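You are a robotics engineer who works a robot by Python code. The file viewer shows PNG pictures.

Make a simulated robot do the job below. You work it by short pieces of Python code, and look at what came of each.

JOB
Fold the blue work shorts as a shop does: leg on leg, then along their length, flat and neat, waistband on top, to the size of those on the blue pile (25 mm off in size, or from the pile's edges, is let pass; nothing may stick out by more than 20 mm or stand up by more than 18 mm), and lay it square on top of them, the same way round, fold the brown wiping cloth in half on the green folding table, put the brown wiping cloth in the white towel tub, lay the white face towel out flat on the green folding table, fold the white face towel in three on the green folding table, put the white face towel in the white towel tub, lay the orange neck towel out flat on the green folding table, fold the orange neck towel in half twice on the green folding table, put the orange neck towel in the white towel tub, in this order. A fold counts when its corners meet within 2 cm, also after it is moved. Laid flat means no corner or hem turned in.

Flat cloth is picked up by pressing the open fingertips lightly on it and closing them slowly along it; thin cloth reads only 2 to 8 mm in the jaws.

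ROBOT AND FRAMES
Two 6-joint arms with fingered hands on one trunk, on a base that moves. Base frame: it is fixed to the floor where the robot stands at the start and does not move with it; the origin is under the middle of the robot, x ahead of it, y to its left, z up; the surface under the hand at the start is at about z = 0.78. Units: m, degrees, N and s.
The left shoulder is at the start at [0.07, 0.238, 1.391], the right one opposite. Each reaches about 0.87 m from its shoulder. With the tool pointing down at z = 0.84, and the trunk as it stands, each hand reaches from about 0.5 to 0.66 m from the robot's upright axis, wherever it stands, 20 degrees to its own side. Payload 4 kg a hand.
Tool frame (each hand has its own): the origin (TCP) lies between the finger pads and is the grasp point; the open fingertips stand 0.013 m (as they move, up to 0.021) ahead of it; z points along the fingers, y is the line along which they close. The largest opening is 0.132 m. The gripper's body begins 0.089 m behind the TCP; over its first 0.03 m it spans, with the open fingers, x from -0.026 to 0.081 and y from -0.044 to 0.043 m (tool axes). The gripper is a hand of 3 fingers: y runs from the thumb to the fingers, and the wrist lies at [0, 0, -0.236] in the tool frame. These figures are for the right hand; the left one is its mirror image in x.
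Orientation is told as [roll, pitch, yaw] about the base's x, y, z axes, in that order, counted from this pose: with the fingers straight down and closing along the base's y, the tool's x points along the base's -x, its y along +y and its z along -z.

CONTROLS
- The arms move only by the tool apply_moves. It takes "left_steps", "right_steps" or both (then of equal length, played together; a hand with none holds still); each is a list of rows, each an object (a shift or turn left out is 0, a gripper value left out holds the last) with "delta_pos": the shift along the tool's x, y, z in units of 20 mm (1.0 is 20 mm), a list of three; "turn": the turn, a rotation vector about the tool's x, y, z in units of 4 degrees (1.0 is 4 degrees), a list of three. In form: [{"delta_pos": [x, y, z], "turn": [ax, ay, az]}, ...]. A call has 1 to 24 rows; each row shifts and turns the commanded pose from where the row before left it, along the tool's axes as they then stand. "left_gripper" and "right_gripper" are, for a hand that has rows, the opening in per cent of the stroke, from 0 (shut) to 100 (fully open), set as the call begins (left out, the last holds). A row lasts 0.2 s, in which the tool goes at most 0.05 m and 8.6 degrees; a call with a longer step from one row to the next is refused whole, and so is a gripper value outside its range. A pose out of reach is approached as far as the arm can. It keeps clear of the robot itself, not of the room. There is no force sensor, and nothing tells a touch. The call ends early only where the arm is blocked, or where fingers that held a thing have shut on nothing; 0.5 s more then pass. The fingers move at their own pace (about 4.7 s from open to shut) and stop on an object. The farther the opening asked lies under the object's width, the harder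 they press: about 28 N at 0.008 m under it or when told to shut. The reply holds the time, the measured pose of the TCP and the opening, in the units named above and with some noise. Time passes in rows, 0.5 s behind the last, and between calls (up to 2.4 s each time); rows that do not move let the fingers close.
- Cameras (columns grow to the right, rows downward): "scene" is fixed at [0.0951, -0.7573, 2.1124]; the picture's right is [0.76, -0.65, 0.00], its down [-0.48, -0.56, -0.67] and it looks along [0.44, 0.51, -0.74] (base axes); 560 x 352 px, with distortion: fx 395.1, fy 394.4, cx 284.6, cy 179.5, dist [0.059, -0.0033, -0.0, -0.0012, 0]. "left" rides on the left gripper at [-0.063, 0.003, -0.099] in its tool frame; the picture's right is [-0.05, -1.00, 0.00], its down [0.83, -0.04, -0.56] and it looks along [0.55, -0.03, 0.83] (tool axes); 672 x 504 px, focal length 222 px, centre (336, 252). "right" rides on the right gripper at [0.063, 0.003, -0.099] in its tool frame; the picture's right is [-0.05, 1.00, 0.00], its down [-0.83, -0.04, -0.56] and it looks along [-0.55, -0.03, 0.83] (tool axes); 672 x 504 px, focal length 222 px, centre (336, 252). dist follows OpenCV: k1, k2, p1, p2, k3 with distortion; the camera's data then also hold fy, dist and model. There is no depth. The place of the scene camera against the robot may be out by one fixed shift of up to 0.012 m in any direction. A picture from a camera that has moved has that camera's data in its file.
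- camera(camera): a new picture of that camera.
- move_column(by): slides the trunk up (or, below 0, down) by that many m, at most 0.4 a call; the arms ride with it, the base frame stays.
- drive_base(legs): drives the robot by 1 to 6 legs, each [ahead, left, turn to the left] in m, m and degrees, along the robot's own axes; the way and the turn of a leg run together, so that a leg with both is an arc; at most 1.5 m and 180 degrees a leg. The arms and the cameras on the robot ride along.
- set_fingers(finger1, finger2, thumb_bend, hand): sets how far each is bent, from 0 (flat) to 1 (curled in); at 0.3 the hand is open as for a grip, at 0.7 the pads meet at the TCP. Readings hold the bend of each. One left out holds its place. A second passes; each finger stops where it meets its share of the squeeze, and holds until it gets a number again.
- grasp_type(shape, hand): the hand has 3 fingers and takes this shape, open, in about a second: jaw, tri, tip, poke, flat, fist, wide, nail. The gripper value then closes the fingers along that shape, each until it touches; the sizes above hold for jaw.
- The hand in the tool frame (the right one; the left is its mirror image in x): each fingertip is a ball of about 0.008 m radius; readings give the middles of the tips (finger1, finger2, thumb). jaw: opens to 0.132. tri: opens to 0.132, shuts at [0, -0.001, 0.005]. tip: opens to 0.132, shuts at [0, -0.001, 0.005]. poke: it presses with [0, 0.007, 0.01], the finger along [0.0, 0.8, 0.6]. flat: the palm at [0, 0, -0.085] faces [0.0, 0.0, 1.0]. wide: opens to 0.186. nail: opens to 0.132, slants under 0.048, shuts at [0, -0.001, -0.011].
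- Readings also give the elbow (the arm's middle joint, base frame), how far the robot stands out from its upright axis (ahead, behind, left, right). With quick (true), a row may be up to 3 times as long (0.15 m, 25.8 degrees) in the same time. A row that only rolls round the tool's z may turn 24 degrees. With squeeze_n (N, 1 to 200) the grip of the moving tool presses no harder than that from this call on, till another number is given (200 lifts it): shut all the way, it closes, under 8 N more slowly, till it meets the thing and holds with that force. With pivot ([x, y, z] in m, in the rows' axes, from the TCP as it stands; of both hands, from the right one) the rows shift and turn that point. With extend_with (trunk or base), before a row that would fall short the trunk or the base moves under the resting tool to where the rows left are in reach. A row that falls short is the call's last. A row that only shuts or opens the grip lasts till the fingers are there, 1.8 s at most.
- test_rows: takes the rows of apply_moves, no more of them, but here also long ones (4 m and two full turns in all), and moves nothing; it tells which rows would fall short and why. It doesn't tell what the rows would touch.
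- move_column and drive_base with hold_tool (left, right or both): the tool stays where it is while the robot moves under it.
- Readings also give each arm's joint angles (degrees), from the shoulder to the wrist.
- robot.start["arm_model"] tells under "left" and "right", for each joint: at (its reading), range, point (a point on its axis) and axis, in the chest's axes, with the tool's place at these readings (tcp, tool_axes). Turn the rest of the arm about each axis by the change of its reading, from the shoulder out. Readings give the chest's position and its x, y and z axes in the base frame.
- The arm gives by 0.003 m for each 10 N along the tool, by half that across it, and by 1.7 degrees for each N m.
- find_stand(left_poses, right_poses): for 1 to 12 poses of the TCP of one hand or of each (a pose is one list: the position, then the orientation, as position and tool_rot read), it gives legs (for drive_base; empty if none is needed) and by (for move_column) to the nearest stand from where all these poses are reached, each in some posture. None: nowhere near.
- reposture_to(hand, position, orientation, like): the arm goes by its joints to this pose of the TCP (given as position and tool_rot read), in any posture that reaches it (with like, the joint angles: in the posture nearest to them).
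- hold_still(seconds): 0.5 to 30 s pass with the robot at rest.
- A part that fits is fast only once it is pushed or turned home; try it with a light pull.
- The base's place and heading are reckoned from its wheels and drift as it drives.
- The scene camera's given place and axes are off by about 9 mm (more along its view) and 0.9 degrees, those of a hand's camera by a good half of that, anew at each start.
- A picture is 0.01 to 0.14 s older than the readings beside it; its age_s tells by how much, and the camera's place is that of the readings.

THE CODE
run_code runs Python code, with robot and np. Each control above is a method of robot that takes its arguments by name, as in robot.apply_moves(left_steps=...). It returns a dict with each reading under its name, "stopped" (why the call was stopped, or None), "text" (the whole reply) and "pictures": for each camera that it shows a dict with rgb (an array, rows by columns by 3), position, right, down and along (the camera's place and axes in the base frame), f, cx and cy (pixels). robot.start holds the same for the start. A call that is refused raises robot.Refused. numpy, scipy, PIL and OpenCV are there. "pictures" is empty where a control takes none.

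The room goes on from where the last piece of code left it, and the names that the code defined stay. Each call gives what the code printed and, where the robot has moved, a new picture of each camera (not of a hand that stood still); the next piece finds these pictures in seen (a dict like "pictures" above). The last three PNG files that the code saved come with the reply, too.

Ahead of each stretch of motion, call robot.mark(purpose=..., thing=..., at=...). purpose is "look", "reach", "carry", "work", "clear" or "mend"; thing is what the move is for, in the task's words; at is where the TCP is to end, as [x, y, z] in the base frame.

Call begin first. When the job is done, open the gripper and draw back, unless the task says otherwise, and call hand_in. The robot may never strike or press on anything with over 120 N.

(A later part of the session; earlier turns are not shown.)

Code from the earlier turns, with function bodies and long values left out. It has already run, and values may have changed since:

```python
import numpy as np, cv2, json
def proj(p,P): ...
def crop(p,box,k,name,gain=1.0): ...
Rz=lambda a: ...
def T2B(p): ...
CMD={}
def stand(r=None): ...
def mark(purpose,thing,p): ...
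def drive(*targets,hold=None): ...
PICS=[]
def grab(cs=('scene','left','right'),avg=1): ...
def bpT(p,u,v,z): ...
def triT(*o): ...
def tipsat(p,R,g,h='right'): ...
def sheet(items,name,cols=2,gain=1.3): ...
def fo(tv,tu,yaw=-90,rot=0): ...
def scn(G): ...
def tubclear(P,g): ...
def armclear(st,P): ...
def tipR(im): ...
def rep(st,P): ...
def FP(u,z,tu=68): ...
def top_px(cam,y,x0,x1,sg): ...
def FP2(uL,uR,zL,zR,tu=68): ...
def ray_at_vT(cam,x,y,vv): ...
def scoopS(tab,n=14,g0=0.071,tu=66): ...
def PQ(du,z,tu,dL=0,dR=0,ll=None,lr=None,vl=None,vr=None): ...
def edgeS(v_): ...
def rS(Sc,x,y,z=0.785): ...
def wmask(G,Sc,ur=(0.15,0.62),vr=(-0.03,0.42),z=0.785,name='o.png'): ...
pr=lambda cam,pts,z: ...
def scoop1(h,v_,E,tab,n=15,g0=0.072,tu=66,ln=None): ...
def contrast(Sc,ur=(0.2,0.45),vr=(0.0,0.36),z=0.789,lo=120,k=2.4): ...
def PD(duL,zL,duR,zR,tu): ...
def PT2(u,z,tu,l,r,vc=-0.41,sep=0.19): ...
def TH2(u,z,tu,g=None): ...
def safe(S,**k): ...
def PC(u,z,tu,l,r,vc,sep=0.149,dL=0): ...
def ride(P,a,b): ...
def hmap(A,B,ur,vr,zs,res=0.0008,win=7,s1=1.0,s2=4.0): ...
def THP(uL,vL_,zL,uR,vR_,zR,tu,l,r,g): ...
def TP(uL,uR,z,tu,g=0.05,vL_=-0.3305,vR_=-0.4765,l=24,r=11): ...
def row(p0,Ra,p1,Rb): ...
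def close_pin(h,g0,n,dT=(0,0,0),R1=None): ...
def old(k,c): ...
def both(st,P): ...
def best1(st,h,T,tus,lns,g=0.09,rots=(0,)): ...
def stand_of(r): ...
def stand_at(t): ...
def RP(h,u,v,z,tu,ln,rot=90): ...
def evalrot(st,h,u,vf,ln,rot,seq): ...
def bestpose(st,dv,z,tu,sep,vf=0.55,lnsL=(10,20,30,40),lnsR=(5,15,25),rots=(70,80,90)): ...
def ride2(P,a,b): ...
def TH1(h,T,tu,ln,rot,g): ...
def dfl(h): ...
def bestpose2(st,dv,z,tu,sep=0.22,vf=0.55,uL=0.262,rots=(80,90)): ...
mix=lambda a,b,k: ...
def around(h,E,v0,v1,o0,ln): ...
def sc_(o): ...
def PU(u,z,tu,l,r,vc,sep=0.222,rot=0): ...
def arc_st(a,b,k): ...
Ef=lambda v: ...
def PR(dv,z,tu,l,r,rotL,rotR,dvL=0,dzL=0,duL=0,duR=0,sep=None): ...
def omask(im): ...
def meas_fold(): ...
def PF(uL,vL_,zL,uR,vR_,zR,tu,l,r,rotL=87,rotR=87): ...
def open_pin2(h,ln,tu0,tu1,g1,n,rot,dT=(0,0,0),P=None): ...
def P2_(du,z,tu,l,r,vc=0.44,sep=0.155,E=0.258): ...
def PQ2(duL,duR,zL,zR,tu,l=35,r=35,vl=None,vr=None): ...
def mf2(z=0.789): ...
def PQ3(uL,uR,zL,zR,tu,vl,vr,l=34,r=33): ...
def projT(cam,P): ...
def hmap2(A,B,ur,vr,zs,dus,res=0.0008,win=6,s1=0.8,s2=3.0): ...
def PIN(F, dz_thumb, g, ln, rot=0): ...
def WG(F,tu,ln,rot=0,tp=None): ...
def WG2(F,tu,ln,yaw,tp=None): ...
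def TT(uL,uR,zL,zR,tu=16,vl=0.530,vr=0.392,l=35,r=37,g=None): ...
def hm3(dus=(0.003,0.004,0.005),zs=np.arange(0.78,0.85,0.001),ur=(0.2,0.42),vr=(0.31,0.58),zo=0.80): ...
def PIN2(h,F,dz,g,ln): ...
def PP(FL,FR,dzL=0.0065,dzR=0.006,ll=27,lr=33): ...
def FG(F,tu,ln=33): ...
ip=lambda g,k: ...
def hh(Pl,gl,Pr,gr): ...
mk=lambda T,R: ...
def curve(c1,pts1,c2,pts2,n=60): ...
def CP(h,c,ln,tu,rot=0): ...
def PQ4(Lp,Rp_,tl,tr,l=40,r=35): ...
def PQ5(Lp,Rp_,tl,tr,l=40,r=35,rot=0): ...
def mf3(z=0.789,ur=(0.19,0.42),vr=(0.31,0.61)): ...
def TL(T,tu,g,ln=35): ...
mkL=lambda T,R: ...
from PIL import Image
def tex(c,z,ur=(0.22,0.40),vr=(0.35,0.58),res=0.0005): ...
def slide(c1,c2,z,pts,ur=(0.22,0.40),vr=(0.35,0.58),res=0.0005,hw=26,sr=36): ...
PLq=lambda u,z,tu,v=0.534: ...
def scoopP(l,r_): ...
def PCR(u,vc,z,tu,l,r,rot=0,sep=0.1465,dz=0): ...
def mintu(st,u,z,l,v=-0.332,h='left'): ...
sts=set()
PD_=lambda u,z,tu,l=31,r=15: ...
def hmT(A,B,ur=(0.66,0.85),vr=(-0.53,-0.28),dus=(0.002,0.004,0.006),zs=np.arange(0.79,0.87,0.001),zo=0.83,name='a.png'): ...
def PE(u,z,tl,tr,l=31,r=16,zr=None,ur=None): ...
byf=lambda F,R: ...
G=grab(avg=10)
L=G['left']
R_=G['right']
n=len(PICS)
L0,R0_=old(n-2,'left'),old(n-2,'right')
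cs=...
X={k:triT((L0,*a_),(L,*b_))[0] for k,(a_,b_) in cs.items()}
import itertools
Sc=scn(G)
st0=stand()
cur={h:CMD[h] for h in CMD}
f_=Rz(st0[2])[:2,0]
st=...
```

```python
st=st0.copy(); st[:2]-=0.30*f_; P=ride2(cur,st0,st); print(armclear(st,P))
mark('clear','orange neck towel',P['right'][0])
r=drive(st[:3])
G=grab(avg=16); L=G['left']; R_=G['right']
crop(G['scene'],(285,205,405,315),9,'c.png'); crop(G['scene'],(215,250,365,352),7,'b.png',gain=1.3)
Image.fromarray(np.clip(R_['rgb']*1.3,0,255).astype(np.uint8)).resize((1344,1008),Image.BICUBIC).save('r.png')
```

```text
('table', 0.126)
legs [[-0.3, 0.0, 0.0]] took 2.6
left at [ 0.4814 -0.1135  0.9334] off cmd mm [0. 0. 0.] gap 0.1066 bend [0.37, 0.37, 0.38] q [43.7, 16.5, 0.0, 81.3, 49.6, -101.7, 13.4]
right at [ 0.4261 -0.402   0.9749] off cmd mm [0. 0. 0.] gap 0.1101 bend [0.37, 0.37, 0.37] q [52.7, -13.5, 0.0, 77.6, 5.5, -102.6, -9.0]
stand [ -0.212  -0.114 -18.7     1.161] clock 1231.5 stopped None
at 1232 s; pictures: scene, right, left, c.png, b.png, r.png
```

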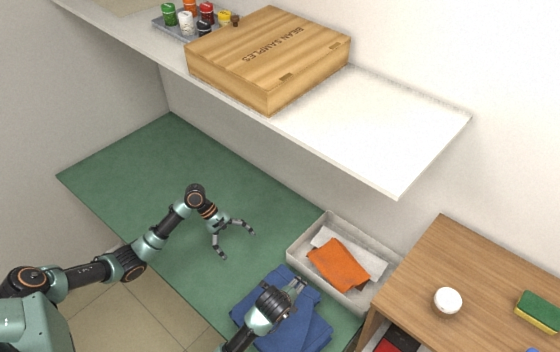

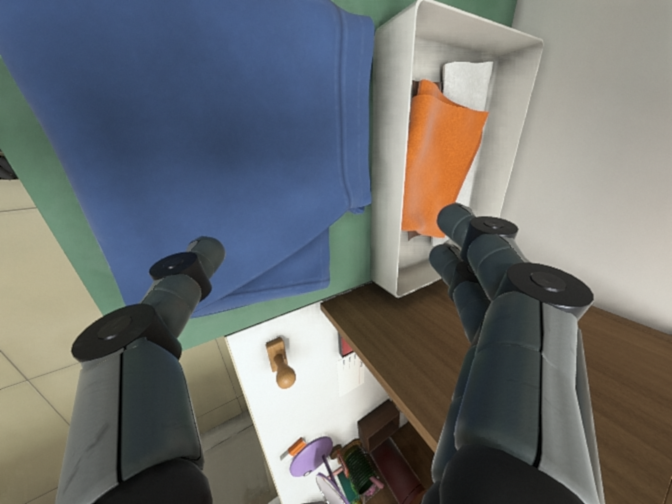

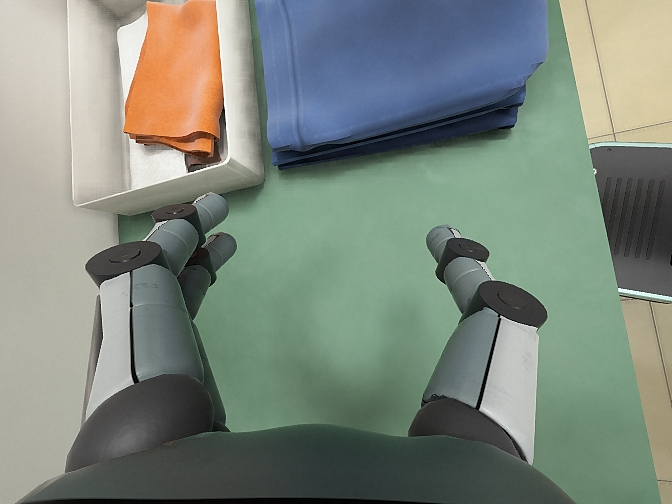

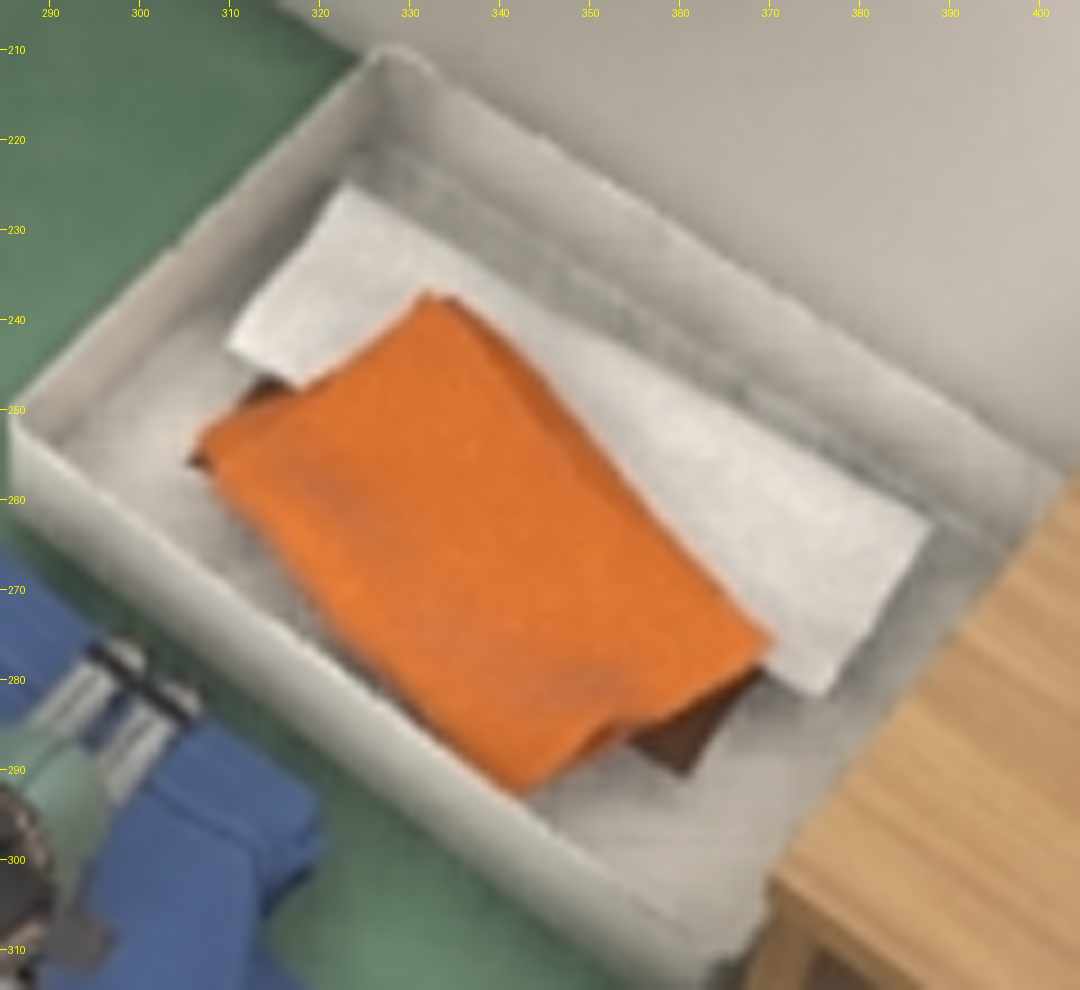

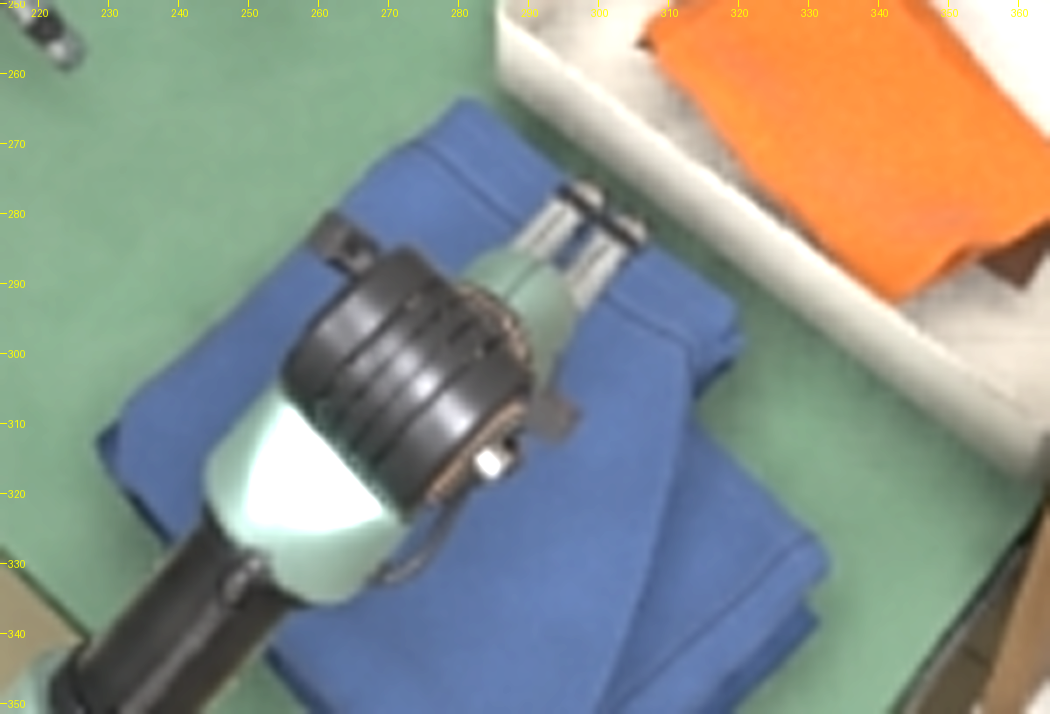

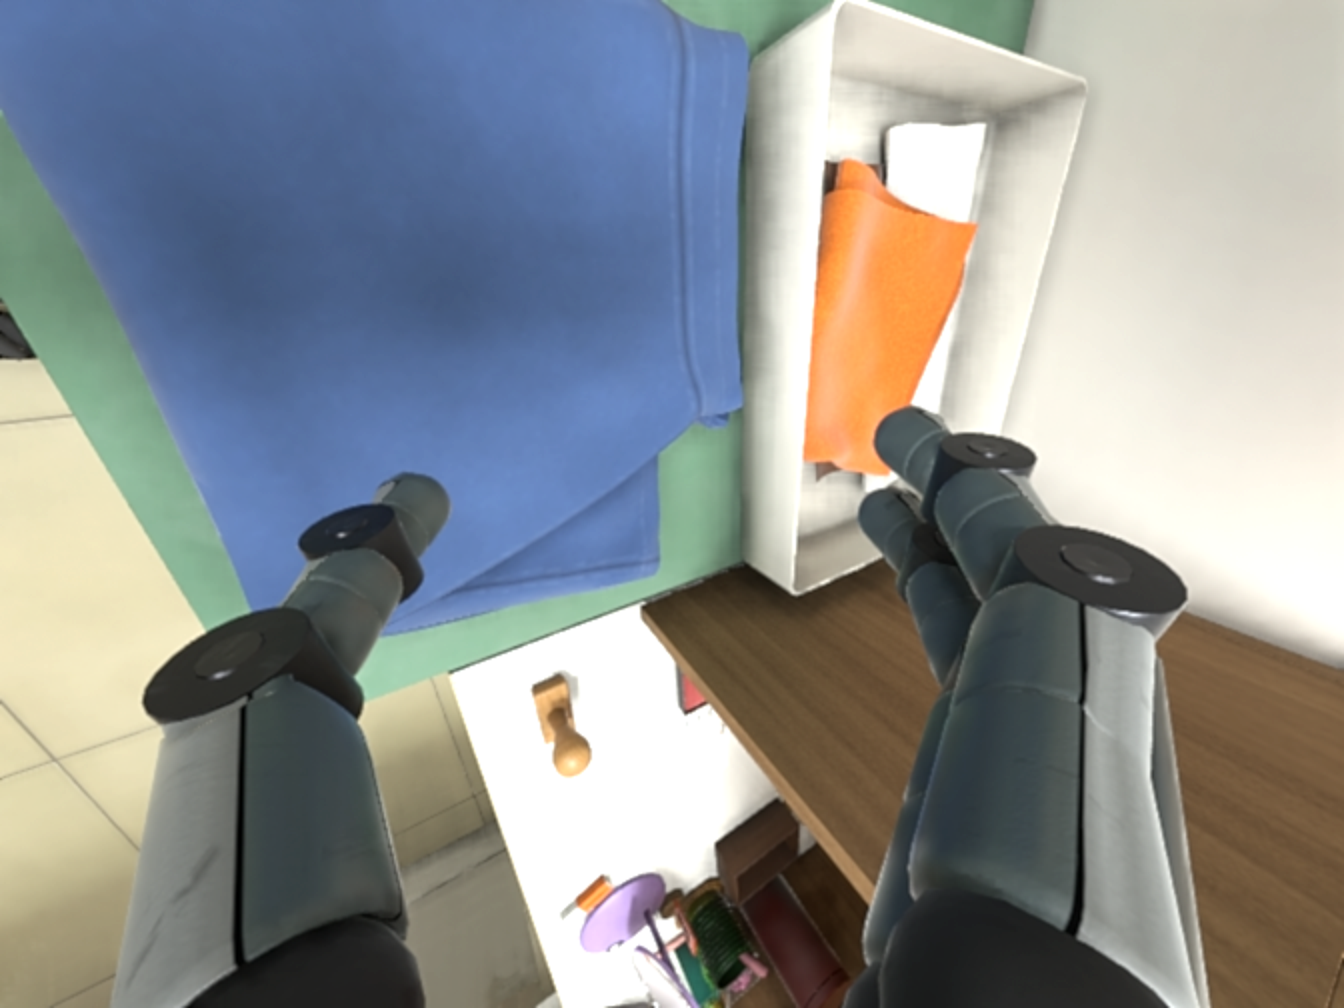

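```python
Gs=grab(('scene',),avg=30); Sc=scn(Gs)
Rk=old(n-1,'right')
edge=[bpT(Rk,x,y,z) for x,y,z in [(291,227,0.822),(270,224,0.822),(250,221,0.822),(232,216,0.821),(215,212,0.82),(190,211,0.82),(165,207,0.815)]]
print(np.round(edge,3).tolist())
ref=[(bpT(Rk,293,241,0.798),(376,282)),(bpT(Rk,234,231,0.793),(360.5,291))]
of=np.mean([np.array(px)-np.ravel(proj(Sc,T2B(Xp))) for Xp,px in ref],0); print(of)
x0,y0,k=335,262,22
im=Image.fromarray(Sc['rgb'][y0:y0+38,x0:x0+48]).resize((48*k,38*k),Image.BICUBIC); im=np.array(im)
for Xp in edge:
    q=(np.ravel(proj(Sc,T2B(Xp)))+of-[x0,y0]+0.5)*k; cv2.circle(im,(int(q[0]),int(q[1])),5,(0,255,0),-1)
Image.fromarray(im).save('a.png')
s0=robot.start['pictures']['scene']['rgb']; sheet([cv2.resize(s0,None,fx=1.6,fy=1.6,interpolation=cv2.INTER_CUBIC),cv2.resize(Sc['rgb'],None,fx=1.6,fy=1.6,interpolation=cv2.INTER_CUBIC)],'b.png',gain=1.0)
crop(L,(100,0,260,190),6,'c.png',gain=1.0)
```

```text
[[0.731, -0.517, 0.822], [0.708, -0.509, 0.822], [0.688, -0.501, 0.822], [0.672, -0.493, 0.821], [0.658, -0.486, 0.82], [0.638, -0.482, 0.82], [0.62, -0.476, 0.815]]
[12.45406823  5.44925796]
at 1232 s; pictures: a.png, b.png, c.png
```

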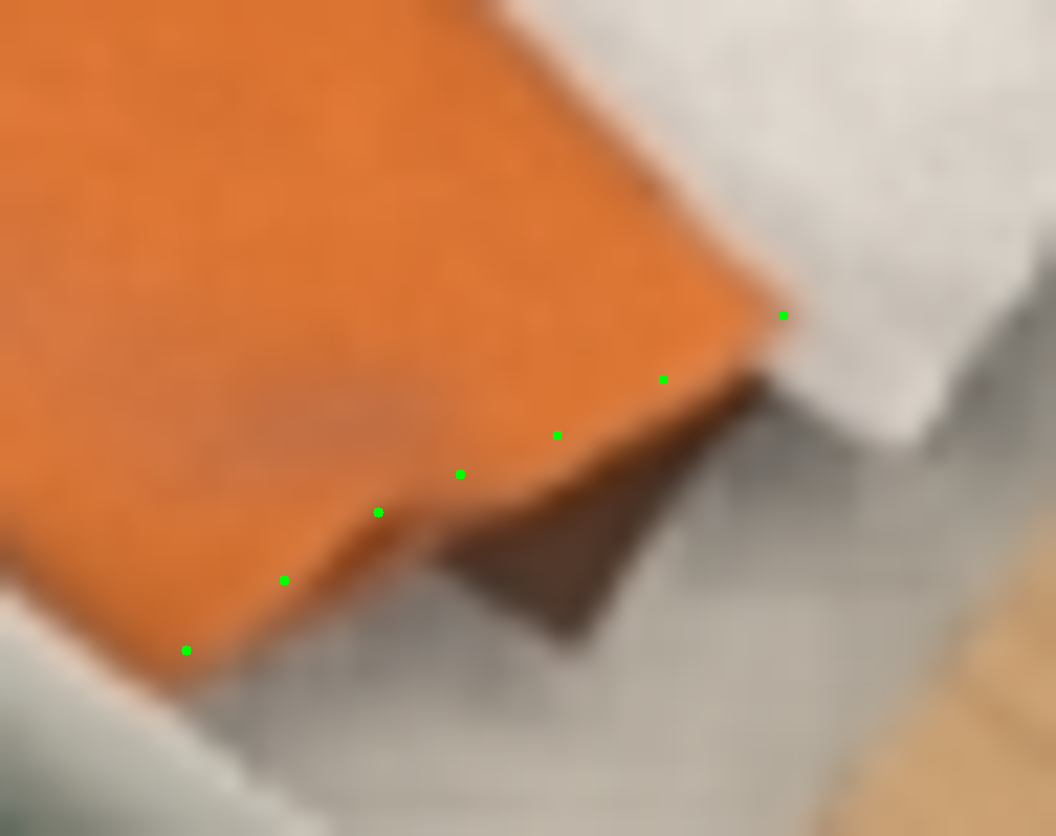

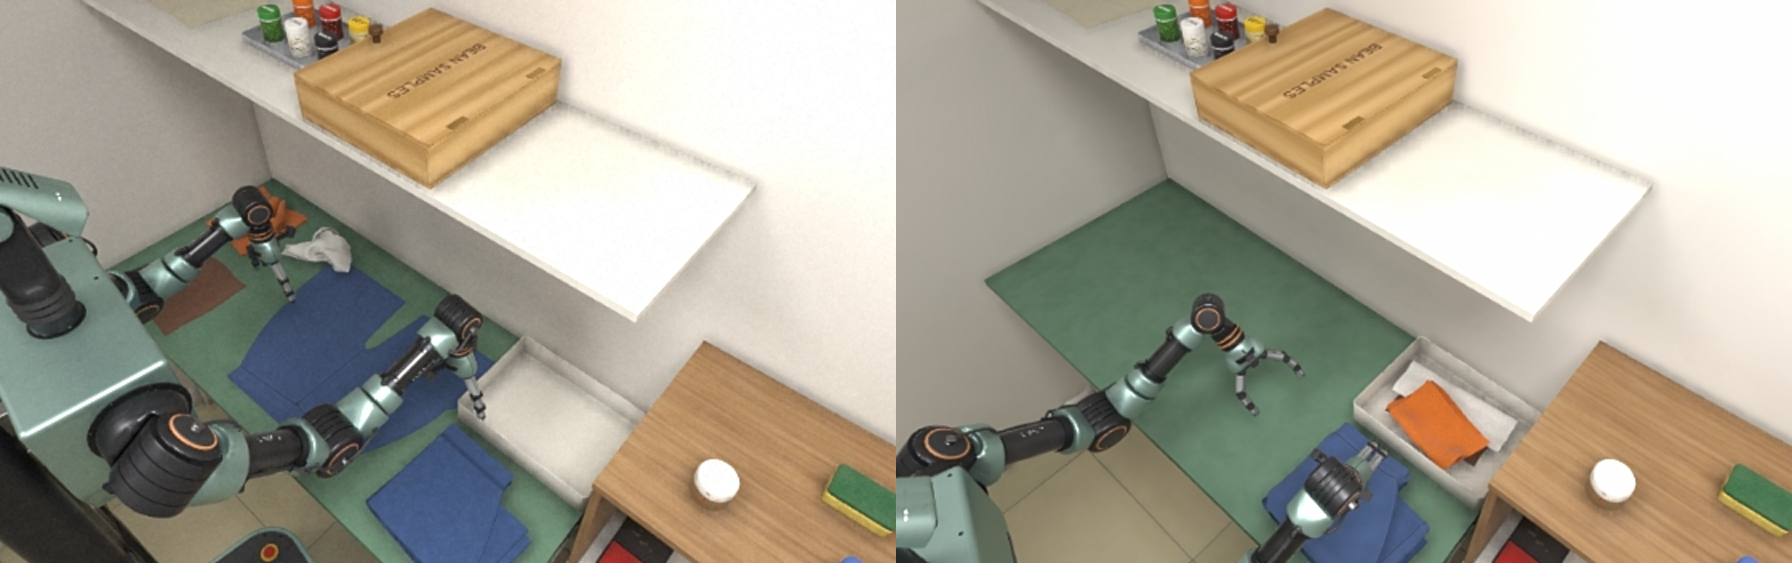

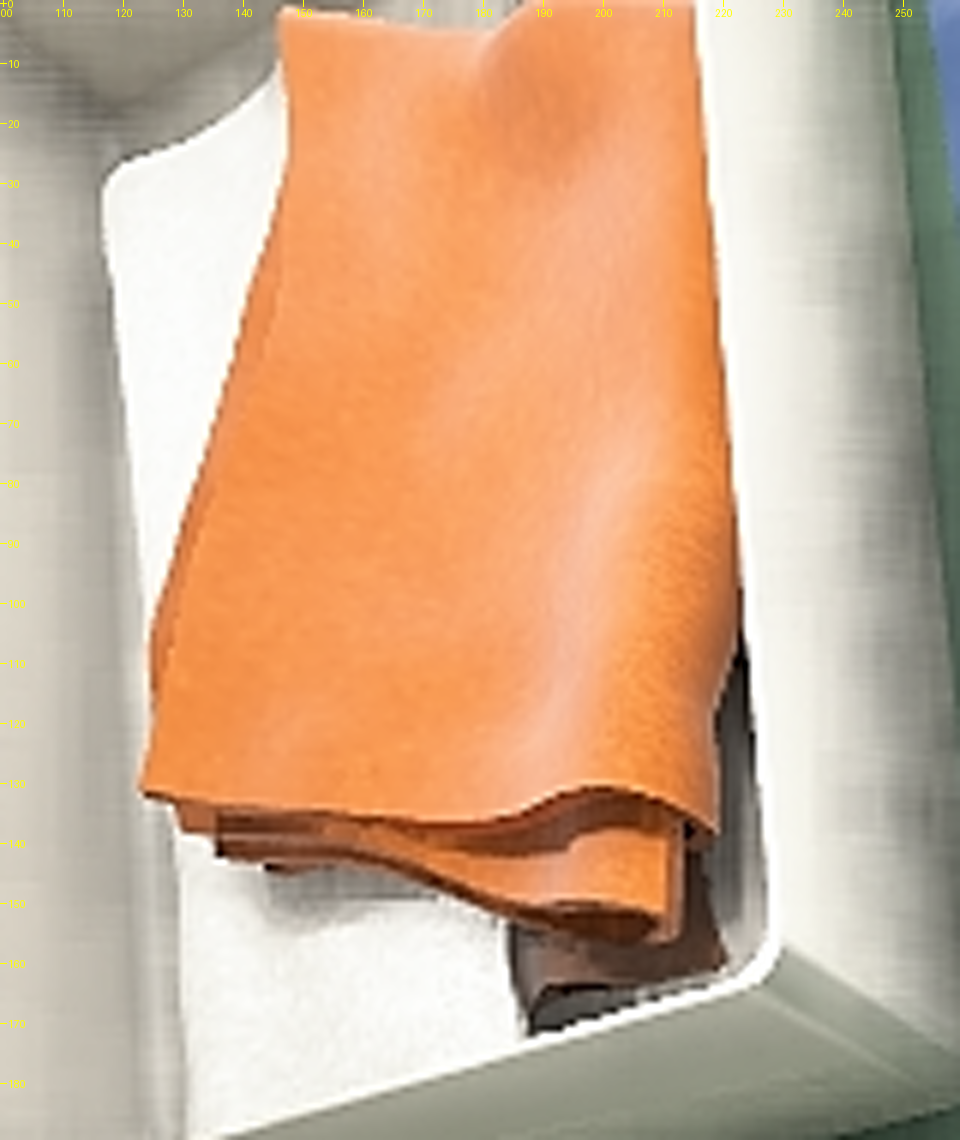

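Request:
hand_in()

```text
Handed in.
```

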